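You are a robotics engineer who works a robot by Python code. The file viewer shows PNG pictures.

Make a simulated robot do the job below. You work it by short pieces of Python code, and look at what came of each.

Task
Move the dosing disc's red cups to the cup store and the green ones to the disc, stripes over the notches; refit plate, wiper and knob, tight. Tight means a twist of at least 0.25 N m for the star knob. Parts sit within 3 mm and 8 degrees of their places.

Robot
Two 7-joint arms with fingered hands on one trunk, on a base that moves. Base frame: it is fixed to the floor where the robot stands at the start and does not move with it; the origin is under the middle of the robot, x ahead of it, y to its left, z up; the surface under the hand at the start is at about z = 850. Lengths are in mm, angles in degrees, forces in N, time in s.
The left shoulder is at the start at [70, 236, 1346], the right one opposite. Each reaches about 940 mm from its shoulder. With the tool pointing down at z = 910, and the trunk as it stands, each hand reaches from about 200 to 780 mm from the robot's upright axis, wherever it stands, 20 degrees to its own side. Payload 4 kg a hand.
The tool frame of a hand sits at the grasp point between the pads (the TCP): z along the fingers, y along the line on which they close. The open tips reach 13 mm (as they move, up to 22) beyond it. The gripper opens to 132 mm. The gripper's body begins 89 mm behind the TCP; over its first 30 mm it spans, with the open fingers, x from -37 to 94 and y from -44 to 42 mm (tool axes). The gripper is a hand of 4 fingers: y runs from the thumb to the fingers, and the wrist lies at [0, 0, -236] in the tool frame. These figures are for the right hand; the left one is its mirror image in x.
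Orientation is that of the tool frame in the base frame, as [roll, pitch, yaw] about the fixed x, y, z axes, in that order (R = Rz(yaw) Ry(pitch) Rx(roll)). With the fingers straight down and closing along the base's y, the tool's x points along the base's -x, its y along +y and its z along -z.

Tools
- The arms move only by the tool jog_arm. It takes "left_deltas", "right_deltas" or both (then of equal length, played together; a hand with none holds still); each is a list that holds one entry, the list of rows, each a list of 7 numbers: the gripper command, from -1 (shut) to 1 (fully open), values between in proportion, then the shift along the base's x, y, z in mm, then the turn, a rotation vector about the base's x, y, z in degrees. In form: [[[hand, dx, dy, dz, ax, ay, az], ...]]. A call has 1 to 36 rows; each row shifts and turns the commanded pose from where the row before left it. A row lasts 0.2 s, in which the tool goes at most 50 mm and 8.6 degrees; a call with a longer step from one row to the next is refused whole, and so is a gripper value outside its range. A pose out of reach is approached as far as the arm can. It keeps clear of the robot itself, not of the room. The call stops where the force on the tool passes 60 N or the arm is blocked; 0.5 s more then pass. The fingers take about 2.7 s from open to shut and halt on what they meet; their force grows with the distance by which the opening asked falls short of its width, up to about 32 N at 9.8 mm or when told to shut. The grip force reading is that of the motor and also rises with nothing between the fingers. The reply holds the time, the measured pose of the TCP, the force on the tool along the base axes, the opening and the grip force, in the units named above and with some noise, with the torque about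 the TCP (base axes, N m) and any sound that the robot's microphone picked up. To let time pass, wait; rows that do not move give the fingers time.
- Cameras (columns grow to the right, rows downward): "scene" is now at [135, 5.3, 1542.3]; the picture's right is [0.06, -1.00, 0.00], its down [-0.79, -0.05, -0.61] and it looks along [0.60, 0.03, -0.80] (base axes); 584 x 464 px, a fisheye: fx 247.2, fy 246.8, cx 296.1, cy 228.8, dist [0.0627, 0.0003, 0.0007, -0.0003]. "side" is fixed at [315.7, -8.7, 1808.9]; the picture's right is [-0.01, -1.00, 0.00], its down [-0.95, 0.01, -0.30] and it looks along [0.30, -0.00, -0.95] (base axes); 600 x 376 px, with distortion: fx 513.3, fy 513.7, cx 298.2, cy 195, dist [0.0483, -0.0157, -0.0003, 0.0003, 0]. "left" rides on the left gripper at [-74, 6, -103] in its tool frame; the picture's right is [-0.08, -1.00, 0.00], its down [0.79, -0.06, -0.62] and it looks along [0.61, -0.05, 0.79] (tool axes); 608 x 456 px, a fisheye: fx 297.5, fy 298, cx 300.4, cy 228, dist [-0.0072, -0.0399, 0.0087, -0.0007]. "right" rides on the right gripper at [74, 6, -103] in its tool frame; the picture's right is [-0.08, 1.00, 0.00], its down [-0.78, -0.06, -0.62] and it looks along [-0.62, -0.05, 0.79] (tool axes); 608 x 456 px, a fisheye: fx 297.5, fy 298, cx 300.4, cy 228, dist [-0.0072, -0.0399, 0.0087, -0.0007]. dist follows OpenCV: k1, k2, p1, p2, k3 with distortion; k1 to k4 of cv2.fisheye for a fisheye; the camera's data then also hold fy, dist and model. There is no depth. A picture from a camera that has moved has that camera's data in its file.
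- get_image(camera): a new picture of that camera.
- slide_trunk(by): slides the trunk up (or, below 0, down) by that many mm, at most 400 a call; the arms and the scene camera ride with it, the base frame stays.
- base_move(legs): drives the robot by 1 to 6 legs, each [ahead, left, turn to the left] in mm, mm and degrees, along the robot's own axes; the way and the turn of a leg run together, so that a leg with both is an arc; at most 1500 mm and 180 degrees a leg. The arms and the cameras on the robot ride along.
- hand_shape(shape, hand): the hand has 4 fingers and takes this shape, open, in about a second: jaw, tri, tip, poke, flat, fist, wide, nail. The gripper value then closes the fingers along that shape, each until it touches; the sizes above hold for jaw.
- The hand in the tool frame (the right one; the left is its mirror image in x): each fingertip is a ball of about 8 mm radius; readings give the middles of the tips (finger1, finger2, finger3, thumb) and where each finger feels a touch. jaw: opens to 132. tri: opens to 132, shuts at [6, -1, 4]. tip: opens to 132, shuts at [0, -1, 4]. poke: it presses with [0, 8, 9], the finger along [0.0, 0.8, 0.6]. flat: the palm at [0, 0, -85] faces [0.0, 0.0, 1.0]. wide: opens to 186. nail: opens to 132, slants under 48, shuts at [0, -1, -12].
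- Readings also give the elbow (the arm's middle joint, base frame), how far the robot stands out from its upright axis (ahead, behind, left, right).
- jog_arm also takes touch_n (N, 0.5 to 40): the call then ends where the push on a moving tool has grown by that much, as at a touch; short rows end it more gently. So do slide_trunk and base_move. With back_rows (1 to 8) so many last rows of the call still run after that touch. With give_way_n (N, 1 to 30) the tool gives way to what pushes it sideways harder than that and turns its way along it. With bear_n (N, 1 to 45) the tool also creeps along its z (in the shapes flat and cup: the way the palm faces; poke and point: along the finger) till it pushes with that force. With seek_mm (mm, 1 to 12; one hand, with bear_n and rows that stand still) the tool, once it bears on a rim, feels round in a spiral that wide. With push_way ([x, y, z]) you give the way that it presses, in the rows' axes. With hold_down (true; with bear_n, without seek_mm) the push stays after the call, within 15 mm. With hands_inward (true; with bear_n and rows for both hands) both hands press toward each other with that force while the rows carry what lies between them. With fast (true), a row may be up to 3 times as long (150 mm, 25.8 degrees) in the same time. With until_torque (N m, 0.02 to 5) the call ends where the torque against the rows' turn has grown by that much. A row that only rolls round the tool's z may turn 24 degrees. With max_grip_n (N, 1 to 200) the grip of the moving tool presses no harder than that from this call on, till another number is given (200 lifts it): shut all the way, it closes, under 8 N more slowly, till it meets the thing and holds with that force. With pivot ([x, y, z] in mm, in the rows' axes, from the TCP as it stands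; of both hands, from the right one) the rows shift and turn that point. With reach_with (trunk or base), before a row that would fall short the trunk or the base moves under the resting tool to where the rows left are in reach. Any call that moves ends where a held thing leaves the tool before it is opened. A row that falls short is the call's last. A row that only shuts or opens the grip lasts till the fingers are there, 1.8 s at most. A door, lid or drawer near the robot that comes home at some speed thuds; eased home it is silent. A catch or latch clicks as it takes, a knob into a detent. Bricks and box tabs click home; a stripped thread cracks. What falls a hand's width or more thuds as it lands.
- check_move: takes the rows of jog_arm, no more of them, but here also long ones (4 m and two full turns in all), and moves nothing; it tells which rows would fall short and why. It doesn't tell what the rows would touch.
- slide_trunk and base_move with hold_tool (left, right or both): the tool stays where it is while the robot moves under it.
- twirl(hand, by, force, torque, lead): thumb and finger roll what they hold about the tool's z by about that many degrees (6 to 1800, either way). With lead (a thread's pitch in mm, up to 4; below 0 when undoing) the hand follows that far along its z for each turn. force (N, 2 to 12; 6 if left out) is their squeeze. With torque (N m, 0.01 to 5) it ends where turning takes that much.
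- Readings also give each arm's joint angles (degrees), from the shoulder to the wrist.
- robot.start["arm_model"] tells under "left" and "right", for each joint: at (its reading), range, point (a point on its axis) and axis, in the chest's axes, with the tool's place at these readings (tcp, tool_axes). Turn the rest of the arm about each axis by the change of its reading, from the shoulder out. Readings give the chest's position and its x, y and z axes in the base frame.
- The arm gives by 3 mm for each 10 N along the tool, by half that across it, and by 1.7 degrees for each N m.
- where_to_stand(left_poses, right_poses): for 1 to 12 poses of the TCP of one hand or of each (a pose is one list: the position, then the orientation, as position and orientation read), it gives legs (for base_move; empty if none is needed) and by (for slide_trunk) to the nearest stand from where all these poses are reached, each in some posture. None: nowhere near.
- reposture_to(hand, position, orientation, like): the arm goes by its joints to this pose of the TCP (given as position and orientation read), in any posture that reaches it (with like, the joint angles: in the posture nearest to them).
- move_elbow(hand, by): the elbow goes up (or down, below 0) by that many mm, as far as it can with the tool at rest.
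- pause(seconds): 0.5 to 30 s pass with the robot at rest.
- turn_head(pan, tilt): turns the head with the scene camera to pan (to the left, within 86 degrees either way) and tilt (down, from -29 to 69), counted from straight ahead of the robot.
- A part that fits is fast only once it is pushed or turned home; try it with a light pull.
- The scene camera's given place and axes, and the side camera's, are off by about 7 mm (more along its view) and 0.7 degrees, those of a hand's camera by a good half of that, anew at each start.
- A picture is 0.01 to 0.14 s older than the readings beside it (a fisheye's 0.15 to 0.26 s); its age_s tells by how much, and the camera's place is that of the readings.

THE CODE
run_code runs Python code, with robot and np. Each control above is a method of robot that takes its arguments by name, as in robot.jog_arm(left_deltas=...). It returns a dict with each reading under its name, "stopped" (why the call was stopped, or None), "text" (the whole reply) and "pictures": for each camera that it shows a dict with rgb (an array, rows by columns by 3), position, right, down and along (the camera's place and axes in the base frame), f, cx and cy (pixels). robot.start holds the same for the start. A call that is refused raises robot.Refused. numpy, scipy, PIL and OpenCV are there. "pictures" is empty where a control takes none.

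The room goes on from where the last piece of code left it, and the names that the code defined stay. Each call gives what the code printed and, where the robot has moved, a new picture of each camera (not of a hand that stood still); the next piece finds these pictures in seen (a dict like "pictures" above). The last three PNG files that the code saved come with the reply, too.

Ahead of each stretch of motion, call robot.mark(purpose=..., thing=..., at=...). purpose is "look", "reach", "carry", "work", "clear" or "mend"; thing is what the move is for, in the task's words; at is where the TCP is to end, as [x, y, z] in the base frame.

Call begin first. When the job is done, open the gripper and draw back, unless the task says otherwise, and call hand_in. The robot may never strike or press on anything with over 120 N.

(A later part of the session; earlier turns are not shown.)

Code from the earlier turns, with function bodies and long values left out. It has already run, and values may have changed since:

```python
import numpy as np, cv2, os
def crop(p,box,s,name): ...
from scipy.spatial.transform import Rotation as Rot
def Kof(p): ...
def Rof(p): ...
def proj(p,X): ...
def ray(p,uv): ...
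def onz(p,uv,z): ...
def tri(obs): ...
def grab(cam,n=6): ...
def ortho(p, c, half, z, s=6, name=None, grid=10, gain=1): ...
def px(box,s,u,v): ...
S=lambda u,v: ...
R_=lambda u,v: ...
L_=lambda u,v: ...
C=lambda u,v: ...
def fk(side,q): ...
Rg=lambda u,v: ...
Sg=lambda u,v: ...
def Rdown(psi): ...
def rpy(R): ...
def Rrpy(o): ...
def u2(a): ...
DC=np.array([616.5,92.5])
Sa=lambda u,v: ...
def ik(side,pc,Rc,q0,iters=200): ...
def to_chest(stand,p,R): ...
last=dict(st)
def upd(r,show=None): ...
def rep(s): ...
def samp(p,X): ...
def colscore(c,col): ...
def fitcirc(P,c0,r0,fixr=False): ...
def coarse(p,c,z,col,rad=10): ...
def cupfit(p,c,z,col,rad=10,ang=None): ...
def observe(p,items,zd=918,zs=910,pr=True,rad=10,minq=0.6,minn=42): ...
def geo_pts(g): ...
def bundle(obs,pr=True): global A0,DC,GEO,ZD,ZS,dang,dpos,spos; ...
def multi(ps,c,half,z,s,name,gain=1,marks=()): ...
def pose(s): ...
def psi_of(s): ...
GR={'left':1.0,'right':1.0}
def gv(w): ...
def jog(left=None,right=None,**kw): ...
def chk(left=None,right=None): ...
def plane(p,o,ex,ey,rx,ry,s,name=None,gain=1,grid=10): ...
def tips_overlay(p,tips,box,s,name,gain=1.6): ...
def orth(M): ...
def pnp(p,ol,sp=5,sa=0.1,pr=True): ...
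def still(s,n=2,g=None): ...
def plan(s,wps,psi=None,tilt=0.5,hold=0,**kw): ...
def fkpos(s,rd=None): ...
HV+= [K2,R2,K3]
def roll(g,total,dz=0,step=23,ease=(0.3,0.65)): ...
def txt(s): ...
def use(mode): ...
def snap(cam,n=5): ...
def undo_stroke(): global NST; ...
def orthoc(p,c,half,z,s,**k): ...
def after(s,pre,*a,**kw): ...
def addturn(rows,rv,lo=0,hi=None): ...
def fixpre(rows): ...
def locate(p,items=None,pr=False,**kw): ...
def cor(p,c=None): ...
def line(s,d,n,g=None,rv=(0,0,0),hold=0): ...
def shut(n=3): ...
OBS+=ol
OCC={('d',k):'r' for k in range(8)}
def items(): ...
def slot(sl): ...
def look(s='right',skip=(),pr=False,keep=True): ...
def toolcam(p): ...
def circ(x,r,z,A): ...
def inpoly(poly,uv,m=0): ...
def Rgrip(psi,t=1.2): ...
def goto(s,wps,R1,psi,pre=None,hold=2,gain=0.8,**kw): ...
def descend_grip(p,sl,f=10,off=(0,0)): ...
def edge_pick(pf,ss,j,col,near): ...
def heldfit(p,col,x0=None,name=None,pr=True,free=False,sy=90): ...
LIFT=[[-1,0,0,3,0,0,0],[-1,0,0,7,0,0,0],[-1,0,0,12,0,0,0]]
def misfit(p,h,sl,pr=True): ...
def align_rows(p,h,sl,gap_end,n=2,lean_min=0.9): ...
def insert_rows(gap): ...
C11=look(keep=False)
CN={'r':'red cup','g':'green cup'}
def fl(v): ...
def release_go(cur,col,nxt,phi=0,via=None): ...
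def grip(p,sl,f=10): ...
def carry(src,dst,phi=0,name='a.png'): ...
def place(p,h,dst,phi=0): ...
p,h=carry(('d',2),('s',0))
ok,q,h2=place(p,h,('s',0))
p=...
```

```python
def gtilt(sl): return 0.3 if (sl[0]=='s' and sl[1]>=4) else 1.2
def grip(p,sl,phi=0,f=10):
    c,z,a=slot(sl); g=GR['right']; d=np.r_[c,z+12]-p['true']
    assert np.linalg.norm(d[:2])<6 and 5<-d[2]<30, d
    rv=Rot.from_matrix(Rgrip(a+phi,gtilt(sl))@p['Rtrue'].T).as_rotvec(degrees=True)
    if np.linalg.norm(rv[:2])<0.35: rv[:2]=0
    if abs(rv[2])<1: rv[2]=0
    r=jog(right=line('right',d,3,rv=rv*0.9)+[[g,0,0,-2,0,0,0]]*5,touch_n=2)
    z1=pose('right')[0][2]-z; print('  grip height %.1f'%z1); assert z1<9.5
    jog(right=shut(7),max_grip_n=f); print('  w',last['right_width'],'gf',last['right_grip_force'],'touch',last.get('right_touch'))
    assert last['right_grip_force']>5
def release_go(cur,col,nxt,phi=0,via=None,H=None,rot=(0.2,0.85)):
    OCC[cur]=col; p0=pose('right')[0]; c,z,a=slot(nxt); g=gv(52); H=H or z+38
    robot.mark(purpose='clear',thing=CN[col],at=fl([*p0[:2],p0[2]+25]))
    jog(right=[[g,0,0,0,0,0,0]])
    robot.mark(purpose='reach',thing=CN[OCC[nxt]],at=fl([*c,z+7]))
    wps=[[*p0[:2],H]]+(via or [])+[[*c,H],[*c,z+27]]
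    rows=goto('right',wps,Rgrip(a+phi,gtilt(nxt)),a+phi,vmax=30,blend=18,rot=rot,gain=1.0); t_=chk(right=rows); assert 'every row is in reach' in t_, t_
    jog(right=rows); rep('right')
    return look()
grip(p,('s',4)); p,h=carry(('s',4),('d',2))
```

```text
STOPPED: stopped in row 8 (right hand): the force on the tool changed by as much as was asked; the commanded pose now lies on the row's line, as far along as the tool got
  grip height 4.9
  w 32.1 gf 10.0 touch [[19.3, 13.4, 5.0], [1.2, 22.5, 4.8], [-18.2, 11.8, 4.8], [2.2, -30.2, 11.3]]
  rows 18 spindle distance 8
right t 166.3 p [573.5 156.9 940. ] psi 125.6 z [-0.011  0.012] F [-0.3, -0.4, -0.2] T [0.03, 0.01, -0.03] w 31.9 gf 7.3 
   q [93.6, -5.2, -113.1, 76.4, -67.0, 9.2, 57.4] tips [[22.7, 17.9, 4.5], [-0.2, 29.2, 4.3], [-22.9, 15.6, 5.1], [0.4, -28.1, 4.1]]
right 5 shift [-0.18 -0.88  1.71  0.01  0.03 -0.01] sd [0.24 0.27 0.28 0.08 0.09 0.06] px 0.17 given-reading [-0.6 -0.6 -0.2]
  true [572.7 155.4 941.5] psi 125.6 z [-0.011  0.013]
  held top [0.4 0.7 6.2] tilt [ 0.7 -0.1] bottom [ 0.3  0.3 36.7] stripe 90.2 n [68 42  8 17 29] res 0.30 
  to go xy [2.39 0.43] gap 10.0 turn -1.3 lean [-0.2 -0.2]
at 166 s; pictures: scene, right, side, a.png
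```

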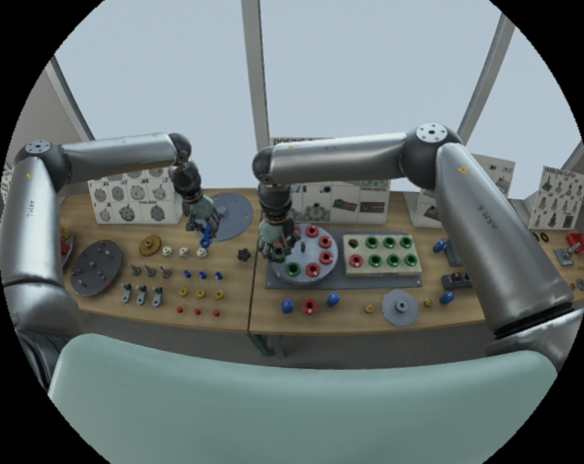

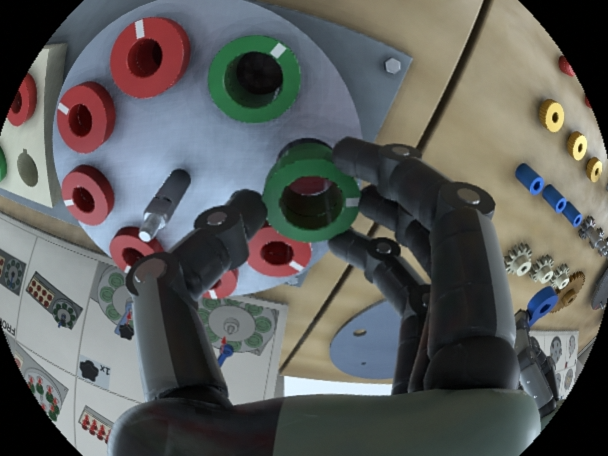

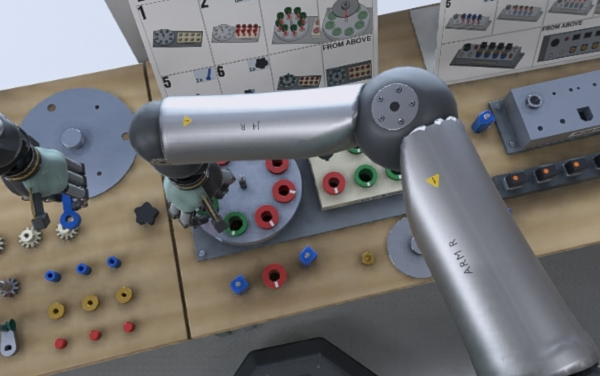

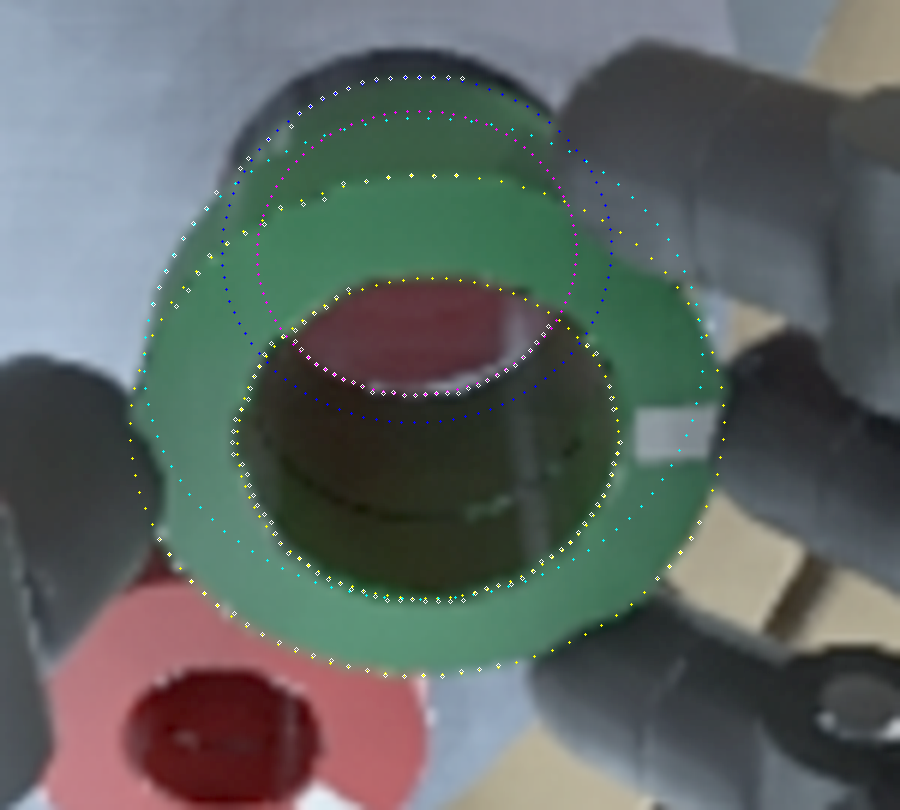

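```python
def grip(p,sl,phi=0,f=10):
    c,z,a=slot(sl); g=GR['right']; d=np.r_[c,z+12]-p['true']
    assert np.linalg.norm(d[:2])<6 and 5<-d[2]<30, d
    rv=Rot.from_matrix(Rgrip(a+phi,gtilt(sl))@p['Rtrue'].T).as_rotvec(degrees=True)
    if np.linalg.norm(rv[:2])<0.35: rv[:2]=0
    if abs(rv[2])<1: rv[2]=0
    r=jog(right=line('right',d,3,rv=rv*0.9)+[[g,0,0,-2,0,0,0]]*5,touch_n=2)
    q=look(keep=False); z1=q['true'][2]-z; print('  grip height %.1f'%z1); assert z1<9.5
    want=6.7; pre=[[g,0,0,float(want-z1),0,0,0]] if z1<want-0.4 else []
    jog(right=pre+shut(7),max_grip_n=f); T=last['right_fingertips']; print('  w',last['right_width'],'gf',last['right_grip_force'],'tips y',[t[1] for t in T],'touch',last.get('right_touch'))
    assert last['right_grip_force']>5 and T[1][1]-T[3][1]<60.5 and min(T[0][1],T[2][1])<22
ok,q,h2=place(p,h,('d',2))
if ok:
    p=release_go(('d',2),'g',('d',1)); grip(p,('d',1)); p,h=carry(('d',1),('s',4))
```

```text
STOPPED: stopped in row 6 (right hand): the force on the tool changed by as much as was asked; the commanded pose now lies on the row's line, as far along as the tool got
right 5 shift [-0.64  1.18  0.6  -0.02  0.03  0.18] sd [0.22 0.24 0.25 0.08 0.09 0.06] px 0.12 given-reading [-0.3 -0.8 -0.4]
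  true [575.4 157.5 930.1] psi 124.1 z [-0.011  0.011]
  held top [0.5 0.6 6.1] tilt [1.1 0.7] bottom [ 0.8 -0.  36.6] stripe 90.9 n [83 40  7 15 27] res 0.23 
  to go xy [-0.03 -0.97] gap -1.3 turn 0.9 lean [ 0.7 -0.6]
  F [-0.4, -0.7, -0.6] NOT SEATED
at 168 s; pictures: scene, right, side, b.png
```

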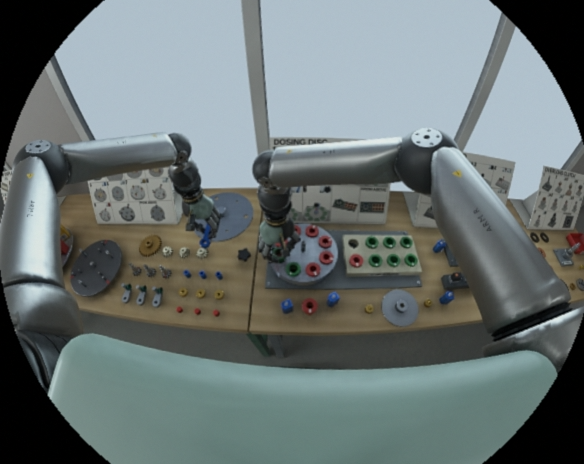

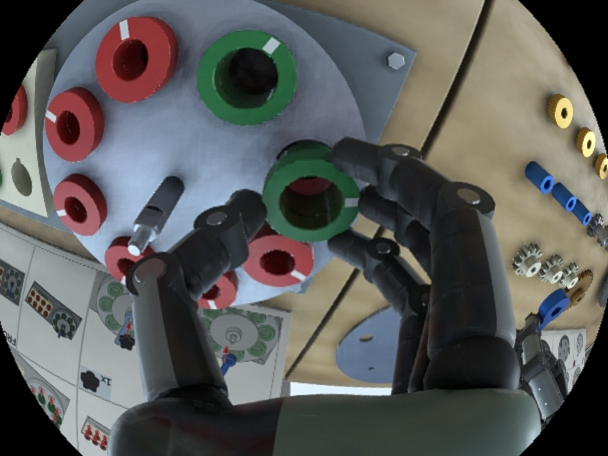

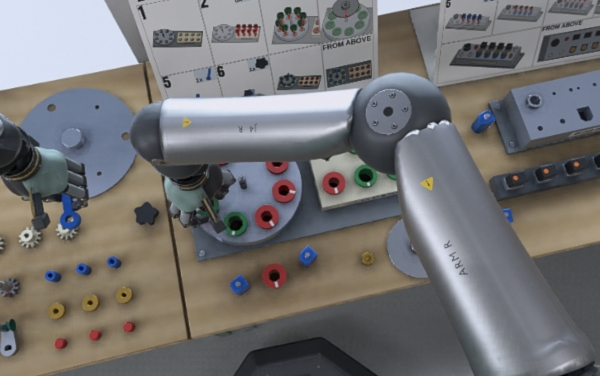

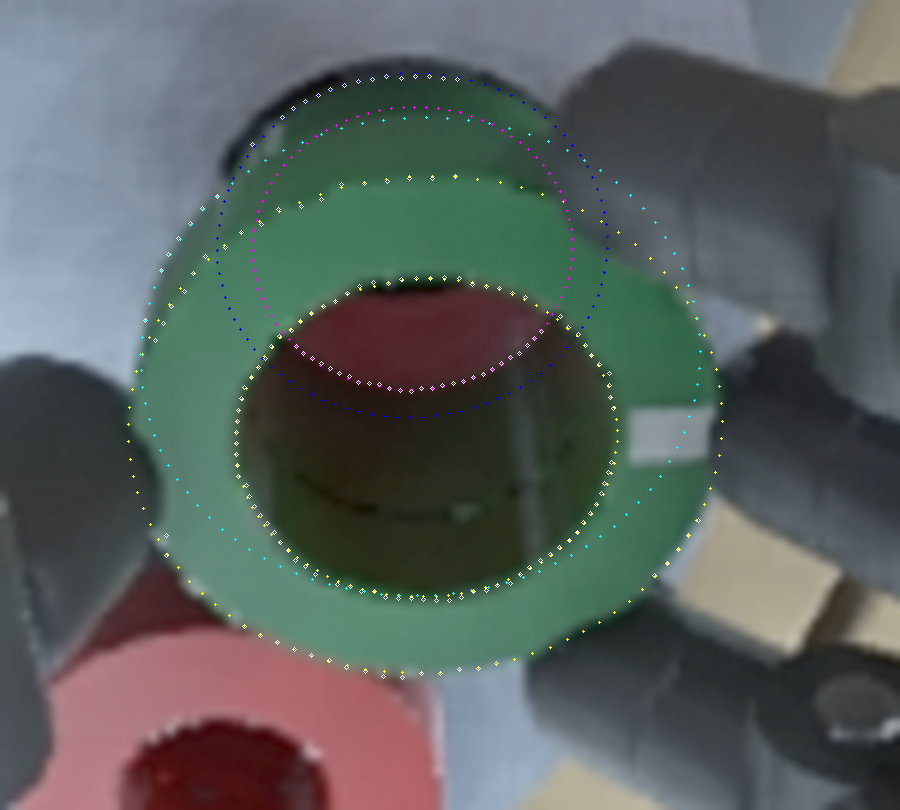

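```python
def nudge(q,h2,dst,phi=0):
    dxy,gap,da,tv=misfit(q,h2,dst,pr=False); assert np.linalg.norm(dxy)<3
    n=int(np.ceil((gap+20.5+3)/3.0))
    r=jog(right=[[-1,float(dxy[0]),float(dxy[1]),0.3,0,0,float(da)],[-1,0,0,-1,0,0,0]]+[[-1,0,0,-3.0,0,0,0]]*n,touch_n=3)
    q=look(keep=False); h3=heldfit(q,h2['col'],x0=h2['x'],name='b.png',sy=90+phi); h3['yaw']-=0.8; h3['col']=h2['col']; m=misfit(q,h3,dst)
    print('  F',last['right_force'],'SEATED' if m[1]<-18.8 else 'NOT SEATED'); return m[1]<-18.8,q,h3
ok,q,h2=nudge(q,h2,('d',2))
if ok:
    p=release_go(('d',2),'g',('d',1)); grip(p,('d',1)); p,h=carry(('d',1),('s',4))
```

```text
STOPPED: stopped in row 10 (right hand): the force on the tool changed by as much as was asked; the commanded pose now lies on the row's line, as far along as the tool got
right 5 shift [-0.99  0.12  0.59 -0.08 -0.    0.15] sd [0.2  0.25 0.24 0.08 0.09 0.07] px 0.25 given-reading [-0.7 -0.1 -0. ]
  true [574.6 156.3 911.6] psi 124.9 z [-0.005  0.015]
  held top [0.6 0.6 5.9] tilt [1.1 0.1] bottom [ 0.7  0.1 36.4] stripe 90.6 n [87 48  9  1 19] res 0.31 
  to go xy [ 0.4  -0.14] gap -19.6 turn -0.2 lean [0.1 0.2]
  F [1.3, -0.2, -0.7] SEATED
right t 174.4 p [630.3 167.5 931.8] psi 80.1 z [0.003 0.019] F [0.0, 0.4, 0.2] T [-0.03, 0.02, 0.01] w 52.4 gf 0.1 
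   q [89.3, -9.4, -111.2, 57.7, -70.3, 10.4, 89.2] tips [[23.1, 33.8, 5.0], [-0.1, 34.3, 5.4], [-22.3, 33.3, 4.6], [0.8, -36.0, 2.4]]
right 9 shift [0.19 1.18 0.43 0.   0.12 0.07] sd [0.29 0.15 0.23 0.05 0.1  0.04] px 0.39 given-reading [-0.4  0.4 -0.1]
  true [629.9 169.1 932. ] psi 80.2 z [0.002 0.018]
STOPPED: stopped in row 8 (right hand): the force on the tool changed by as much as was asked; the commanded pose now lies on the row's line, as far along as the tool got
right 8 shift [-1.2   0.37  0.82  0.03  0.12  0.08] sd [0.26 0.12 0.2  0.05 0.1  0.04] px 0.51 given-reading [-1.5 -0.4 -0.2]
  true [630.8 168.5 911.1] psi 80.3 z [0.002 0.016]
  grip height 6.3
  w 31.9 gf 7.7 tips y [15.9, 27.0, 14.3, -29.7] touch [[18.8, 11.0, 6.0], [1.1, 21.2, 5.1], [-18.5, 10.0, 4.6], [1.0, -23.4, 5.0]]
  rows 23 spindle distance 34
right t 184.7 p [693.5 -61.2 925.3] psi 191.9 z [-0.024 -0.005] F [0.4, 0.7, -1.5] T [0.01, 0.02, 0.02] w 31.4 gf 6.6 
   q [98.4, 19.2, -126.1, 80.3, -58.9, 14.1, -29.8] tips [[23.3, 15.9, 5.9], [-0.1, 27.0, 5.3], [-23.6, 14.3, 5.7], [0.4, -29.7, 2.6]]
right 5 shift [ 0.39 -1.09  0.49  0.   -0.    0.06] sd [0.26 0.2  0.27 0.07 0.1  0.04] px 0.06 given-reading [-1.2 -0.5 -0. ]
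  true [692.6 -62.8 925.8] psi 192.0 z [-0.023 -0.007]
  held top [ 0.7 -1.4  7.2] tilt [-0.6 -1.6] bottom [-0.2 -1.1 37.7] stripe 91.8 n [63 28 11 16 19] res 0.20 
  to go xy [0.12 1.94] gap 9.2 turn 1.3 lean [-1.1 -2.2]
at 185 s; pictures: scene, right, side, b.png, a.png
```

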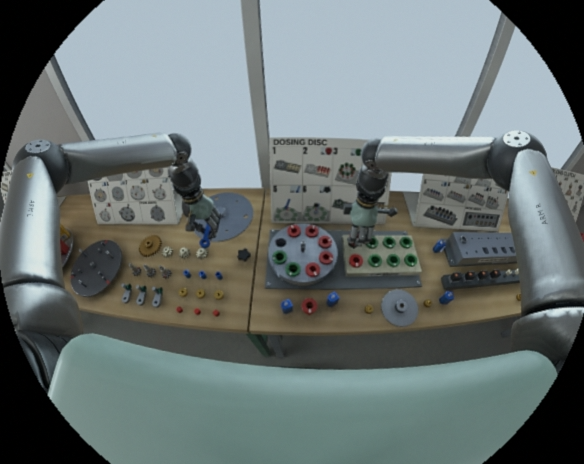

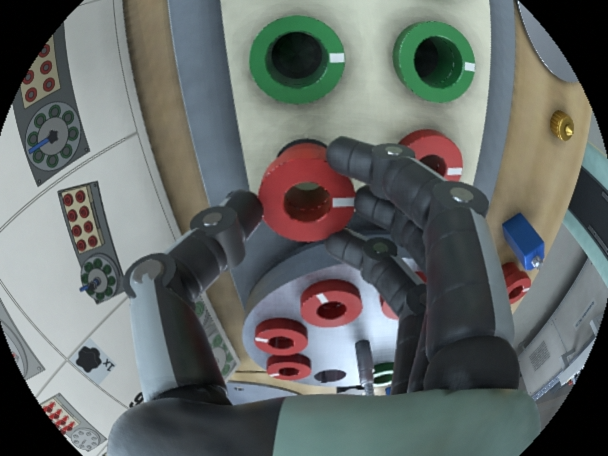

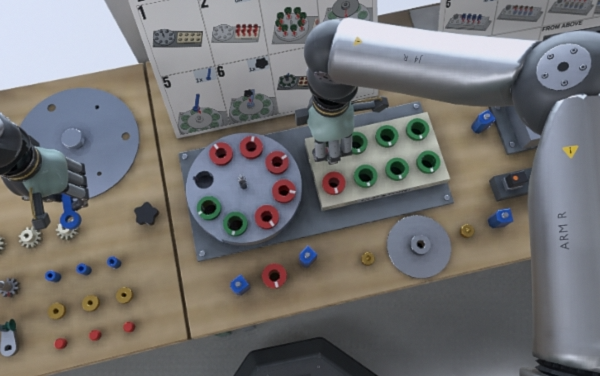

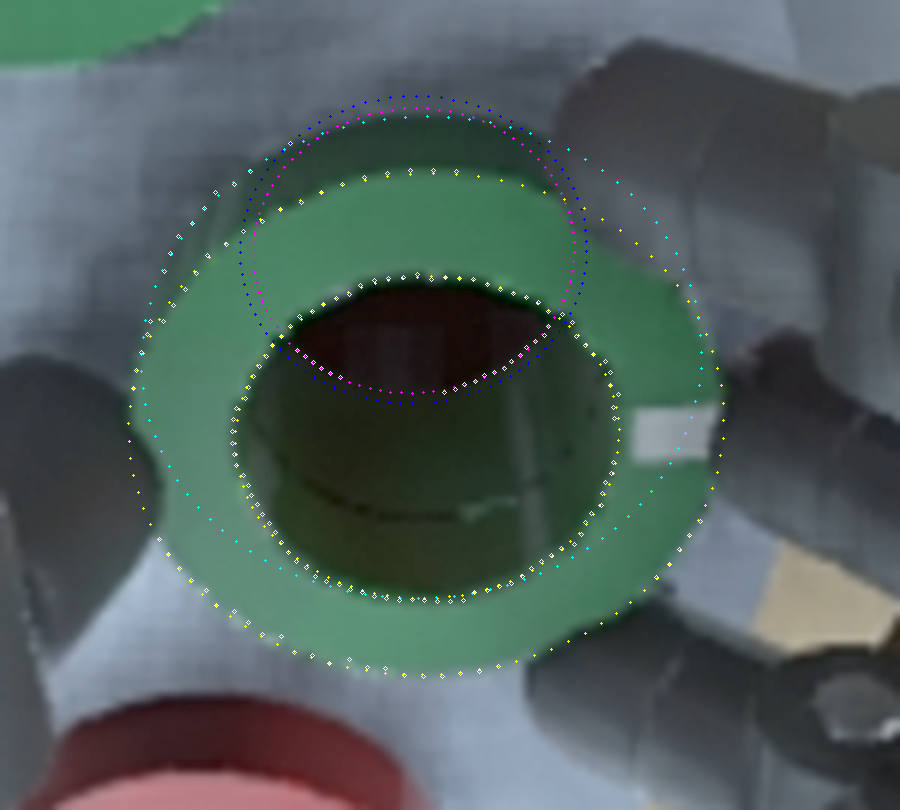

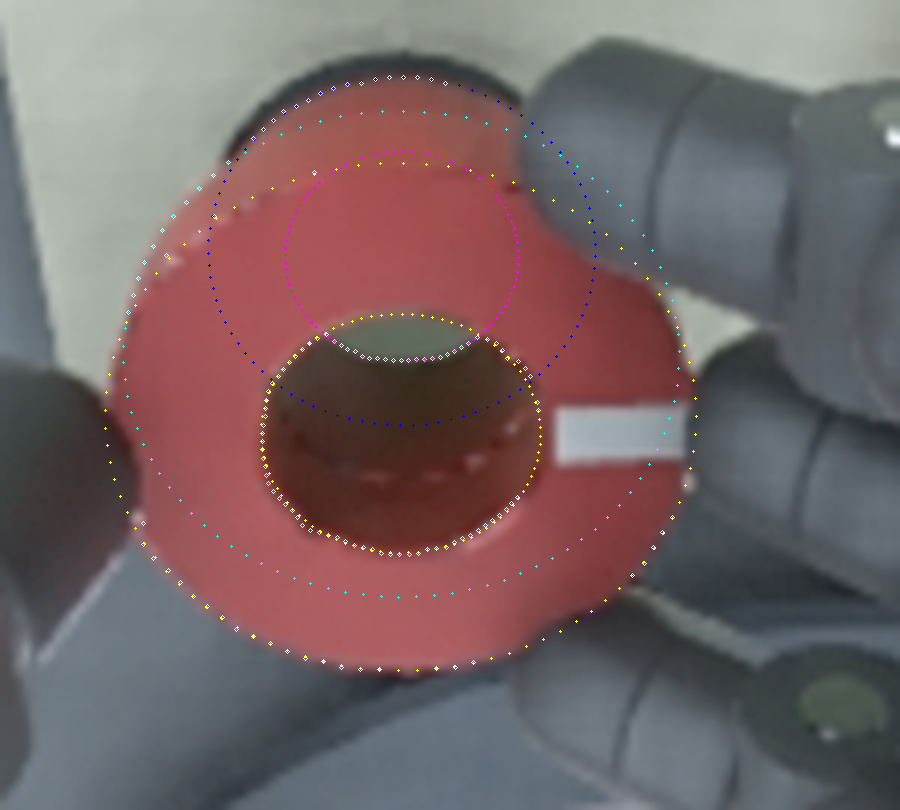

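```python
import time; t0=time.time()
def rebundle():
    sub=[o for o in OBS]
    fx=[(o[0],o[0].pop('fix')) for o in sub if 'fix' in o[0]]
    bundle(sub)
rebundle(); print(time.time()-t0)
ol=locate(p,items()); h=heldfit(p,'r'); h['yaw']-=0.8; h['col']='r'; misfit(p,h,('s',4))
def align_rows(p,h,sl,gap_end,n=2,lean_min=1.2):
    dxy,gap,da,tv=misfit(p,h,sl,pr=False); rv=np.r_[0.7*tv[:2] if np.linalg.norm(tv)>lean_min else (0,0),da]
    v=p['Rtrue']@h['bot']; sh=v-Rot.from_rotvec(np.radians(rv)).as_matrix()@v
    return line('right',np.r_[dxy,gap_end-gap]+sh,n,rv=rv)
```

```text
GEO [617.66  93.9  904.65  76.17  12.35 624.14 -75.75 888.63  61.98  70.01  12.39] 
 sd [0.4  0.43 1.92 0.15 0.12 0.5  0.49 1.93 0.13 0.15 0.12] rms 0.63
left [-2.98 -0.81  0.75  0.18  0.26  0.01] [0.62 1.24 1.56 0.11 0.1  0.1 ]
right [-3.08  1.79 -0.03 -0.19  0.22  0.61] [0.49 1.23 1.51 0.04 0.08 0.1 ]
scene [-2.47  1.23 -7.44  0.19 -0.02 -0.22] [2.8  3.02 2.43 0.23 0.21 0.13]
side [-1.78  3.7   1.69  0.22  0.08 -0.19] [2.56 3.21 2.31 0.19 0.16 0.12]
view max [2.02 1.28 1.65 0.08 0.08 0.1 ]
17.81527590751648
right 5 shift [ 0.5  -0.73  0.16  0.03 -0.01  0.06] sd [0.26 0.2  0.27 0.07 0.1  0.04] px 0.06 given-reading [-1.2 -0.5 -0. ]
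  held top [ 1.  -0.8  6.9] tilt [-0.5 -1.6] bottom [ 0.2 -0.6 37.4] stripe 91.8 n [63 27 11 16 19] res 0.20 
  to go xy [0.08 1.95] gap 9.4 turn 1.3 lean [-1.1 -2.2]
at 185 s; pictures: none, as the robot has not moved
```

```python
def seat(p,h,dst,phi=0):
    ok,q,h2=place(p,h,dst,phi)
    if not ok and np.linalg.norm(misfit(q,h2,dst,pr=False)[0])>0.45: ok,q,h2=nudge(q,h2,dst,phi)
    return ok,q,h2
ok,q,h2=seat(p,h,('s',4))
if ok:
    p=release_go(('s',4),'r',('s',5)); grip(p,('s',5)); p,h=carry(('s',5),('d',1))
```

```text
STOPPED: stopped in row 11 (right hand): the force on the tool changed by as much as was asked; the commanded pose now lies on the row's line, as far along as the tool got
right 4 shift [-0.09 -0.27  0.05  0.03 -0.01 -0.02] sd [0.21 0.16 0.22 0.07 0.1  0.04] px 0.07 given-reading [-0.3 -0.9 -0.7]
  true [691.4 -59.2 895.4] psi 193.5 z [ 0.005 -0.02 ]
  held top [ 0.9 -0.8  7.3] tilt [ 0.1 -0.8] bottom [ 0.4 -0.9 37.8] stripe 92.0 n [86 45  8  0  4] res 0.18 
  to go xy [-0.03 -0.53] gap -21.0 turn -0.0 lean [0.3 0.2]
  F [0.4, -2.1, 1.3] SEATED
right t 191.1 p [ 706.3 -121.1  916.3] psi 192.4 z [0. 0.] F [-0.1, 0.8, -0.5] T [-0.03, -0.01, 0.03] w 53.1 gf 0.0 
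   q [97.4, 27.4, -125.8, 81.9, -58.5, 10.6, -36.8] tips [[22.5, 33.5, 6.2], [0.4, 33.7, 4.9], [-23.7, 33.6, 5.1], [0.3, -36.3, 3.1]]
right 6 shift [ 0.42 -0.8   0.16  0.04  0.    0.02] sd [0.24 0.16 0.24 0.06 0.1  0.04] px 0.13 given-reading [-0.6 -1.  -0.3]
  true [ 706.1 -122.8  916.2] psi 192.4 z [0.001 0.002]
STOPPED: stopped in row 8 (right hand): the force on the tool changed by as much as was asked; the commanded pose now lies on the row's line, as far along as the tool got
right 5 shift [ 0.44  0.07  0.59 -0.05  0.    0.03] sd [0.2  0.15 0.2  0.07 0.1  0.04] px 0.14 given-reading [-0.7 -0.2 -1. ]
  true [ 706.3 -120.7  894. ] psi 192.4 z [-0.011 -0.002]
  grip height 5.4
  w 32.1 gf 10.4 tips y [16.5, 28.0, 15.2, -30.5] touch [[19.2, 11.7, 5.1], [0.6, 20.8, 4.8], [-19.0, 10.5, 5.2], [-0.7, -23.1, 5.8]]
  rows 24 spindle distance 32
right t 200.7 p [631.7 169.2 941.3] psi 79.7 z [0.007 0.017] F [0.1, -0.1, -0.6] T [0.03, -0.03, 0.01] w 32.1 gf 10.3 
   q [91.7, -9.7, -113.6, 59.4, -68.7, 13.0, 91.8] tips [[23.1, 14.9, 5.0], [-0.1, 27.1, 4.8], [-23.0, 15.2, 5.1], [0.1, -30.5, 2.4]]
right 9 shift [-0.42  0.03 -0.04  0.01  0.03  0.06] sd [0.29 0.15 0.27 0.05 0.08 0.04] px 0.34 given-reading [-1.2  0.1 -0.2]
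  true [630.  169.4 941.1] psi 79.8 z [0.007 0.017]
  held top [-0.4 -0.2  7. ] tilt [-0.5  0.3] bottom [-0.2  0.1 37.5] stripe 90.4 n [74 44  8 18 28] res 0.28 
  to go xy [ 0.53 -1.26] gap 8.9 turn -0.3 lean [-1.5  0.2]
at 201 s; pictures: scene, right, side, b.png, a.png
```

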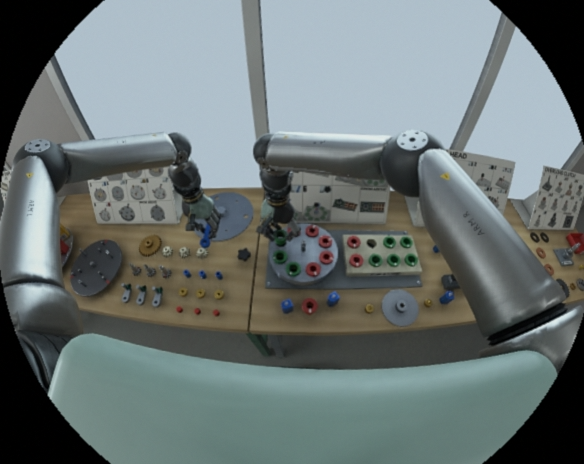

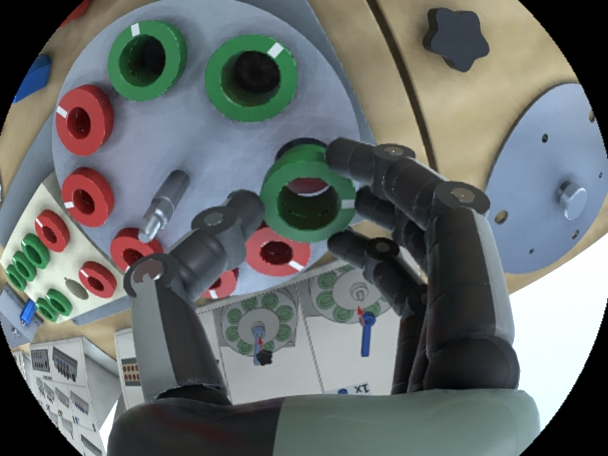

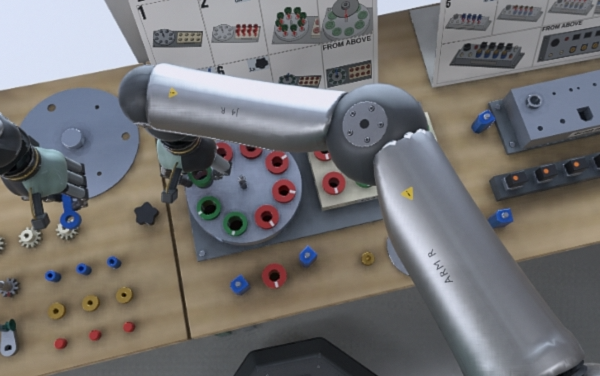

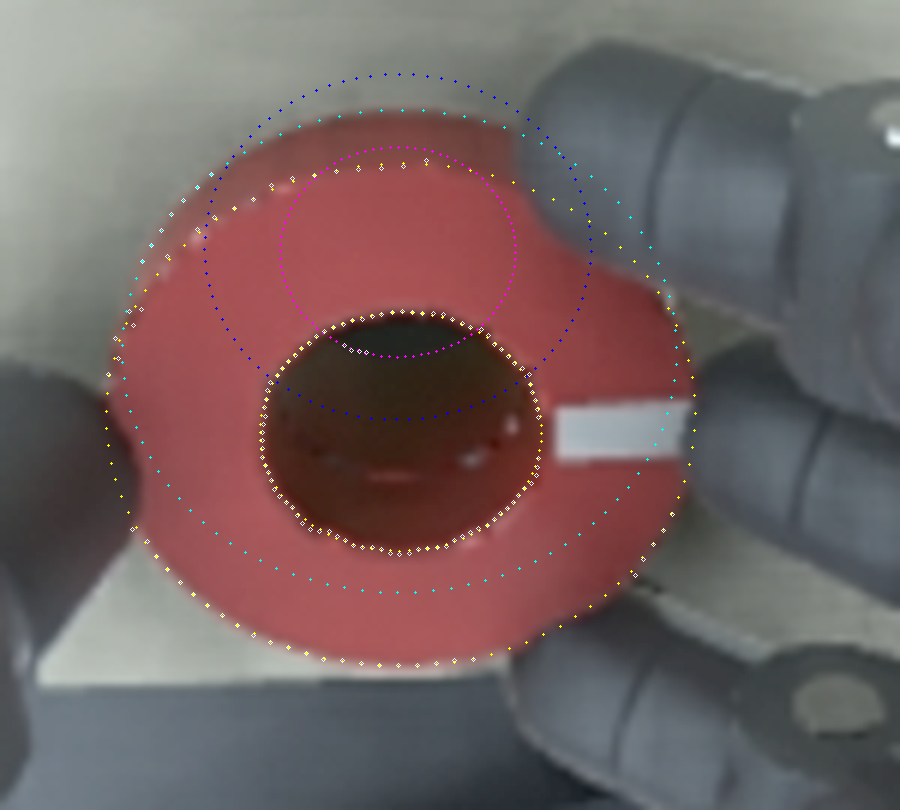

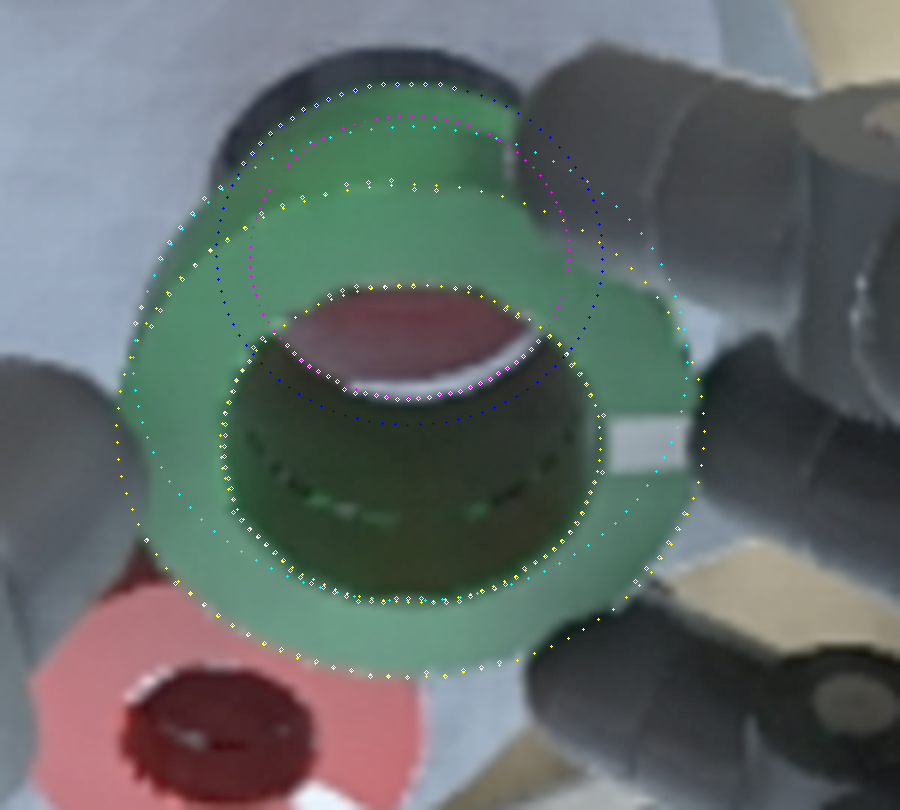

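```python
def look(s='right',skip=(),pr=False,keep=True):
    p=snap(s); it=[i for i in items() if i[:2] not in skip]
    near=[i for i in it if np.linalg.norm(slot(i[:2])[0]-p['tcp'][:2])<165]
    ol=locate(p,near if len(near)>=4 else it,pr=pr)
    if keep: OBS.extend(ol); HV.append(p)
    R=p['Rtrue']; print('  true',p['true'].round(1),'psi %.1f'%(np.degrees(np.arctan2(R[1,1],R[0,1]))%360),'z',R[:2,2].round(3)); return p
p=look(keep=False); misfit(p,h,('d',1))
ok,q,h2=seat(p,h,('d',1))
if ok:
    p=release_go(('d',1),'g',('d',0)); grip(p,('d',0)); p,h=carry(('d',0),('s',5))
```

```text
right 5 shift [-0.29 -0.   -0.01  0.02  0.07  0.03] sd [0.35 0.23 0.29 0.09 0.1  0.07] px 0.43 given-reading [-1.2  0.1 -0.2]
  true [630.1 169.4 941. ] psi 79.7 z [0.007 0.017]
  to go xy [ 0.49 -1.22] gap 8.9 turn -0.3 lean [-1.6  0.2]
STOPPED: stopped in row 11 (right hand): the force on the tool changed by as much as was asked; the commanded pose now lies on the row's line, as far along as the tool got
right 5 shift [-0.21 -0.63  0.45  0.06  0.04  0.03] sd [0.3  0.2  0.27 0.09 0.09 0.07] px 0.51 given-reading [-0.1 -0.1  0.2]
  true [630.4 169.5 912.2] psi 79.3 z [-0.001 -0.001]
  held top [-0.1 -0.4  6.6] tilt [-0.3  0.5] bottom [ 0.2 -0.3 37.1] stripe 90.3 n [90 49  7  0 28] res 0.27 
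  to go xy [ 1.   -0.35] gap -19.6 turn 0.0 lean [-0.3 -0.5]
  F [0.5, -0.7, 0.2] SEATED
right t 208.0 p [679.9 137.5 930.2] psi 34.8 z [0.023 0.001] F [1.0, 0.3, -0.7] T [0.02, 0.0, 0.01] w 52.4 gf 0.1 
   q [87.3, -8.1, -110.4, 49.1, -72.1, 9.6, 124.7] tips [[22.5, 33.5, 5.7], [0.4, 33.7, 5.7], [-23.1, 33.1, 4.6], [0.6, -36.3, 3.6]]
right 6 shift [-0.37 -0.82  0.9   0.04  0.18 -0.11] sd [0.35 0.22 0.24 0.09 0.12 0.06] px 0.33 given-reading [-0.8 -0.4 -0.2]
  true [678.3 136.3 930.7] psi 34.7 z [0.02  0.002]
STOPPED: stopped in row 8 (right hand): the force on the tool changed by as much as was asked; the commanded pose now lies on the row's line, as far along as the tool got
right 6 shift [ 0.13  0.82 -0.23  0.04  0.12 -0.15] sd [0.25 0.19 0.2  0.08 0.09 0.06] px 0.31 given-reading [-1.1 -0.1 -0.7]
  true [680.6 138.3 910.8] psi 34.8 z [0.016 0.01 ]
  grip height 6.1
  w 31.9 gf 6.8 tips y [12.8, 26.0, 14.7, -30.3] touch [[18.8, 9.4, 4.9], [0.5, 19.8, 4.7], [-19.0, 10.3, 4.9], [-1.2, -24.0, 4.7]]
  rows 29 spindle distance 69
right t 219.1 p [ 705.4 -121.9  923.8] psi 192.5 z [-0.024 -0.004] F [-0.6, 0.6, -1.0] T [-0.02, -0.01, 0.01] w 32.0 gf 6.6 
   q [97.4, 27.0, -124.6, 80.6, -60.6, 12.4, -37.8] tips [[22.6, 12.6, 5.8], [-0.6, 26.0, 4.6], [-22.8, 14.7, 5.0], [0.2, -30.3, 3.5]]
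right 4 shift [-0.09  0.07  0.25 -0.01  0.02 -0.04] sd [0.27 0.21 0.28 0.08 0.1  0.05] px 0.1 given-reading [-0.5  0.  -0.3]
  true [ 704.9 -121.8  923.7] psi 192.4 z [-0.025 -0.003]
  held top [-1.  -1.8  7.2] tilt [ 0.9 -1.4] bottom [-1.7 -2.3 37.7] stripe 90.3 n [75 24  9 12 16] res 0.16 
  to go xy [ 0.08 -1.5 ] gap 7.4 turn -0.6 lean [-1.4 -0.9]
at 219 s; pictures: scene, right, side, b.png, a.png
```

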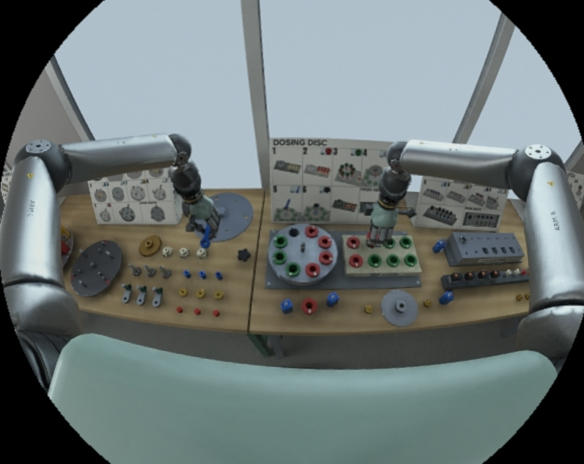

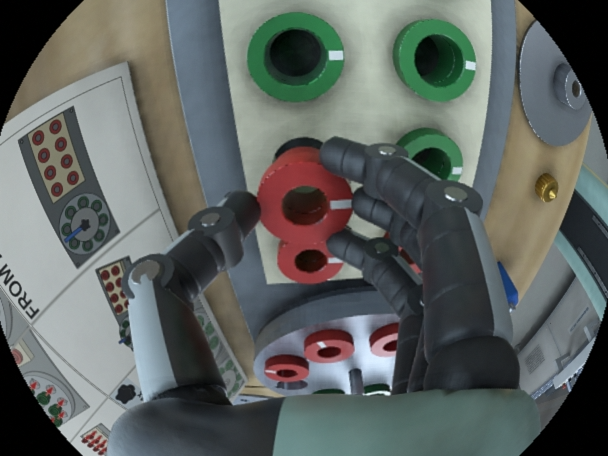

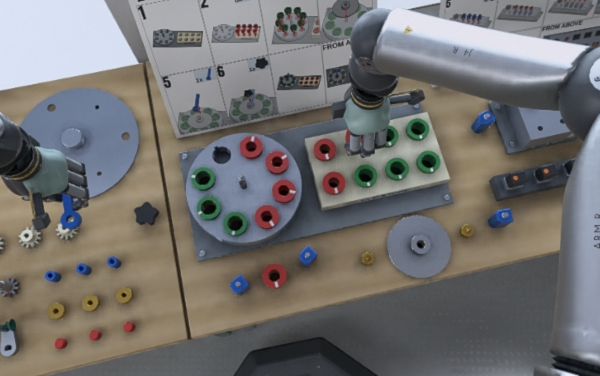

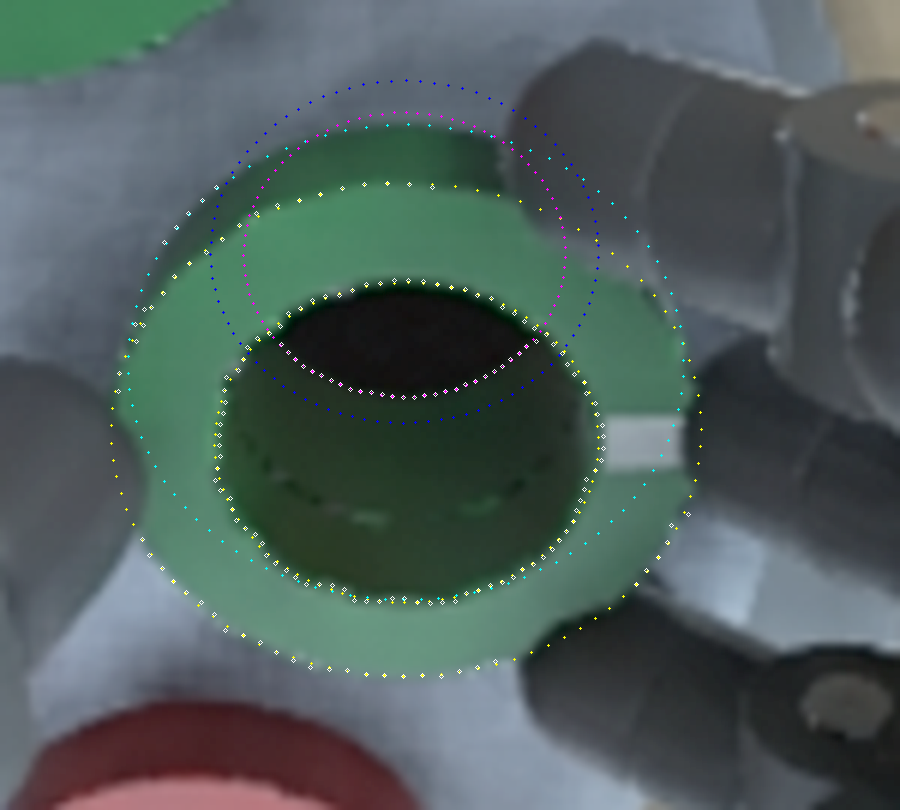

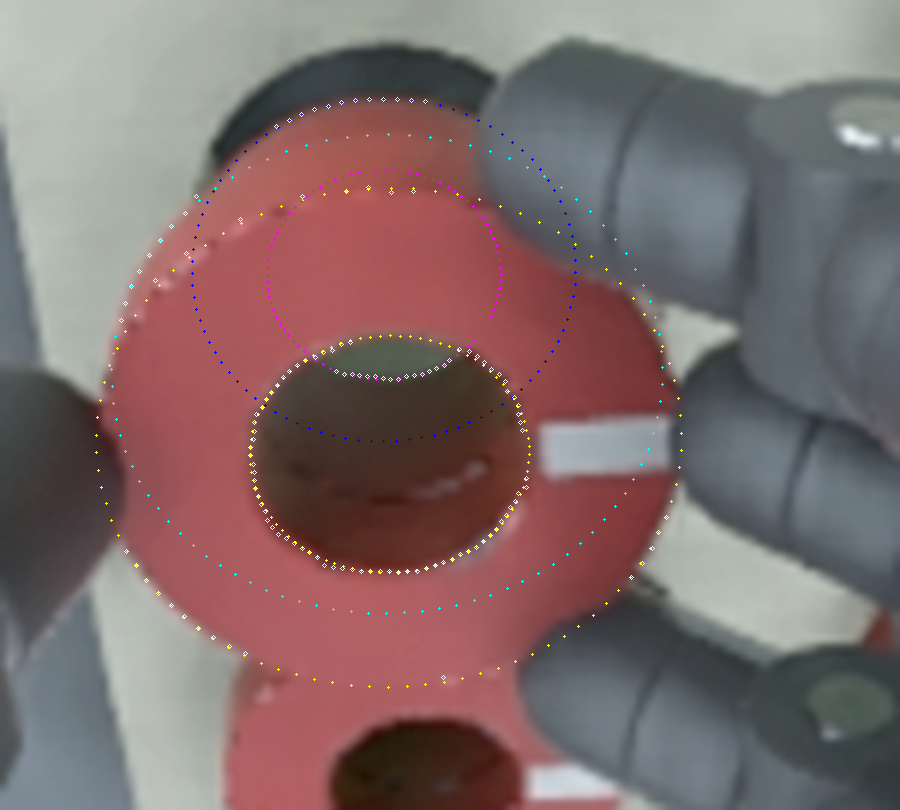

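```python
def cupsurvey(views,sls):
    for sl in sls:
        o=[(cor(v[0]),v[3]) for v in OBS if (v[1],v[2])==sl and any(v[0] is w for w in views)]
        if len(o)>=2:
            X,e=tri(o); c,z,a=slot(sl); print(sl,OCC[sl],len(o),(X-np.r_[c,z]).round(2),'px',np.abs(e).max())
cupsurvey(HV[-8:],[('d',k) for k in range(8)]+[('s',0)])
Sd=snap('side',10); observe(Sd,items(),ZD,ZS,rad=4);
```

```text
('d', 0) None 5 [ 0.44 -0.31  0.11] px 1.3
('d', 1) g 3 [-0.45  0.08 -0.1 ] px 1.5
('d', 2) g 3 [-0.51 -0.26 -0.98] px 0.7
('d', 3) g 4 [0.26 0.16 0.12] px 2.2
('d', 4) r 4 [-0.11  0.74  0.57] px 2.2
('d', 5) r 3 [-1.11  2.34  1.96] px 1.1
('d', 6) r 5 [-0.05  1.22 -0.68] px 1.5
('d', 7) r 4 [ 0.34 -0.07  0.22] px 1.3
('s', 0) r 2 [-4.99 18.34 10.95] px 0.2
side d 1 [630.7 169. ] [-0.4  0.1] r 13.6 e 0.20 n 66 da -0.5 q 0.85
side d 2 [573.8 156.4] [-0.3  0. ] r 13.6 e 0.13 n 66 da -1.1 q 0.86
side d 3 [543.2 107.2] [ 0.5 -0.1] r 13.6 e 0.16 n 66 da 2.0 q 0.87
side d 4 [555.5  50.4] [0.3 0. ] r 10.1 e 0.13 n 65 da 0.7 q 0.85
side d 5 [604.5  18.9] [0.3 0. ] r 10.0 e 0.15 n 65 da -0.4 q 0.82
side d 6 [661.3  30.9] [ 0.1 -0.5] r 10.2 e 0.17 n 65 da 0.1 q 0.83
side d 7 [692.5  80.4] [-0.1 -0.1] r 10.2 e 0.10 n 65 da -0.4 q 0.83
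side s 0 [624.  -75.3] [-0.1  0.5] r 10.0 e 0.09 n 65 da 1.5 q 0.87
side s 1 [ 637.3 -136.4] [-0.1 -0.1] r 13.5 e 0.14 n 66 da 0.5 q 0.83
side s 2 [ 650.7 -196.6] [-0.   0.2] r 13.5 e 0.19 n 67 da 1.5 q 0.84
side s 3 [ 664.  -257.5] [ 0.  -0.1] r 13.5 e 0.12 n 67 da 0.6 q 0.82
side s 4 [692.3 -60.1] [-0.2  0.6] r 9.9 e 0.12 n 65 da 1.4 q 0.86
side s 7 [ 732.3 -242.4] [-0.1 -0. ] r 13.6 e 0.19 n 68 da 0.6 q 0.83
at 219 s; pictures: none, as the robot has not moved
```

```python
ok,q,h2=seat(p,h,('s',5))
if ok:
    p=release_go(('s',5),'r',('s',6)); grip(p,('s',6)); p,h=carry(('s',6),('d',0))
```

```text
STOPPED: stopped in row 5 (right hand): the force on the tool changed by as much as was asked; the commanded pose now lies on the row's line, as far along as the tool got
right 4 shift [-0.61  0.7  -1.05  0.05  0.01 -0.03] sd [0.25 0.21 0.25 0.08 0.1  0.05] px 0.13 given-reading [-0.5 -1.1  0.4]
  true [ 704.1 -120.7  914.4] psi 191.9 z [-0.016 -0.018]
  held top [-0.9 -1.6  6.8] tilt [ 0.9 -1.7] bottom [-1.8 -2.1 37.3] stripe 89.9 n [73 30  9  8 17] res 0.18 
  to go xy [ 0.68 -2.14] gap -1.6 turn -0.5 lean [-0.9 -0.4]
  F [0.0, -0.2, 0.5] NOT SEATED
STOPPED: stopped in row 10 (right hand): the force on the tool changed by as much as was asked; the commanded pose now lies on the row's line, as far along as the tool got
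right 4 shift [-0.21  0.78  0.14  0.03  0.02  0.02] sd [0.21 0.16 0.22 0.07 0.1  0.04] px 0.09 given-reading [-0.5 -0.6  0. ]
  true [ 704.6 -123.1  895. ] psi 191.4 z [-0.017 -0.019]
  held top [-1.1 -1.7  6.4] tilt [ 1.2 -1.1] bottom [-1.7 -2.3 36.9] stripe 89.5 n [84 46  9  1 15] res 0.21 
  to go xy [-0.06  0.4 ] gap -20.6 turn -0.3 lean [-0.3 -0.1]
  F [-1.3, 2.5, 0.4] SEATED
right t 226.7 p [ 718.9 -183.8  914.4] psi 192.2 z [-0.004 -0.006] F [-0.4, -0.4, 0.0] T [0.03, -0.01, 0.0] w 52.5 gf 0.1 
   q [95.1, 34.3, -123.2, 79.7, -61.0, 9.0, -45.6] tips [[23.2, 32.7, 6.0], [0.2, 34.1, 5.8], [-22.5, 33.8, 4.8], [-0.1, -35.7, 2.9]]
right 6 shift [ 0.18  0.44 -0.18 -0.   -0.04  0.01] sd [0.24 0.18 0.24 0.07 0.1  0.04] px 0.18 given-reading [-0.4 -0.9 -0.2]
  true [ 718.7 -184.2  914. ] psi 192.2 z [-0.002 -0.006]
STOPPED: stopped in row 8 (right hand): the force on the tool changed by as much as was asked; the commanded pose now lies on the row's line, as far along as the tool got
right 5 shift [ 0.08  0.75  0.18 -0.03  0.01 -0.  ] sd [0.21 0.16 0.2  0.07 0.1  0.04] px 0.18 given-reading [-0.5 -0.2 -0.4]
  true [ 719.9 -180.5  894.5] psi 192.3 z [-0.003 -0.007]
  grip height 5.9
  w 32.7 gf 7.1 tips y [18.0, 28.8, 15.9, -28.7] touch [[19.7, 13.0, 4.7], [2.3, 21.6, 4.9], [-17.1, 11.3, 4.4], [1.8, -22.0, 5.1]]
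  rows 29 spindle distance 68
right t 237.9 p [679.8 136.9 941.2] psi 34.9 z [0.013 0.   ] F [0.2, -0.2, -0.2] T [-0.02, 0.01, 0.0] w 31.4 gf 7.6 
   q [90.8, -9.0, -116.5, 51.1, -68.7, 16.1, 128.4] tips [[23.0, 16.8, 5.5], [-0.4, 27.1, 5.1], [-22.9, 14.0, 5.7], [0.2, -28.7, 3.9]]
right 5 shift [-1.32  0.93  0.8   0.04  0.13 -0.1 ] sd [0.35 0.27 0.33 0.1  0.12 0.07] px 0.35 given-reading [-0.4 -0.2  0.1]
  true [677.7 137.6 942. ] psi 34.8 z [0.011 0.001]
  held top [1.6 0.5 7.4] tilt [-1.3 -0.8] bottom [ 1.2  1.2 37.9] stripe 91.7 n [56 32 11 16 29] res 0.22 
  to go xy [ 1.68 -1.87] gap 9.5 turn 0.9 lean [-0.1  2.1]
at 238 s; pictures: scene, right, side, b.png, a.png
```

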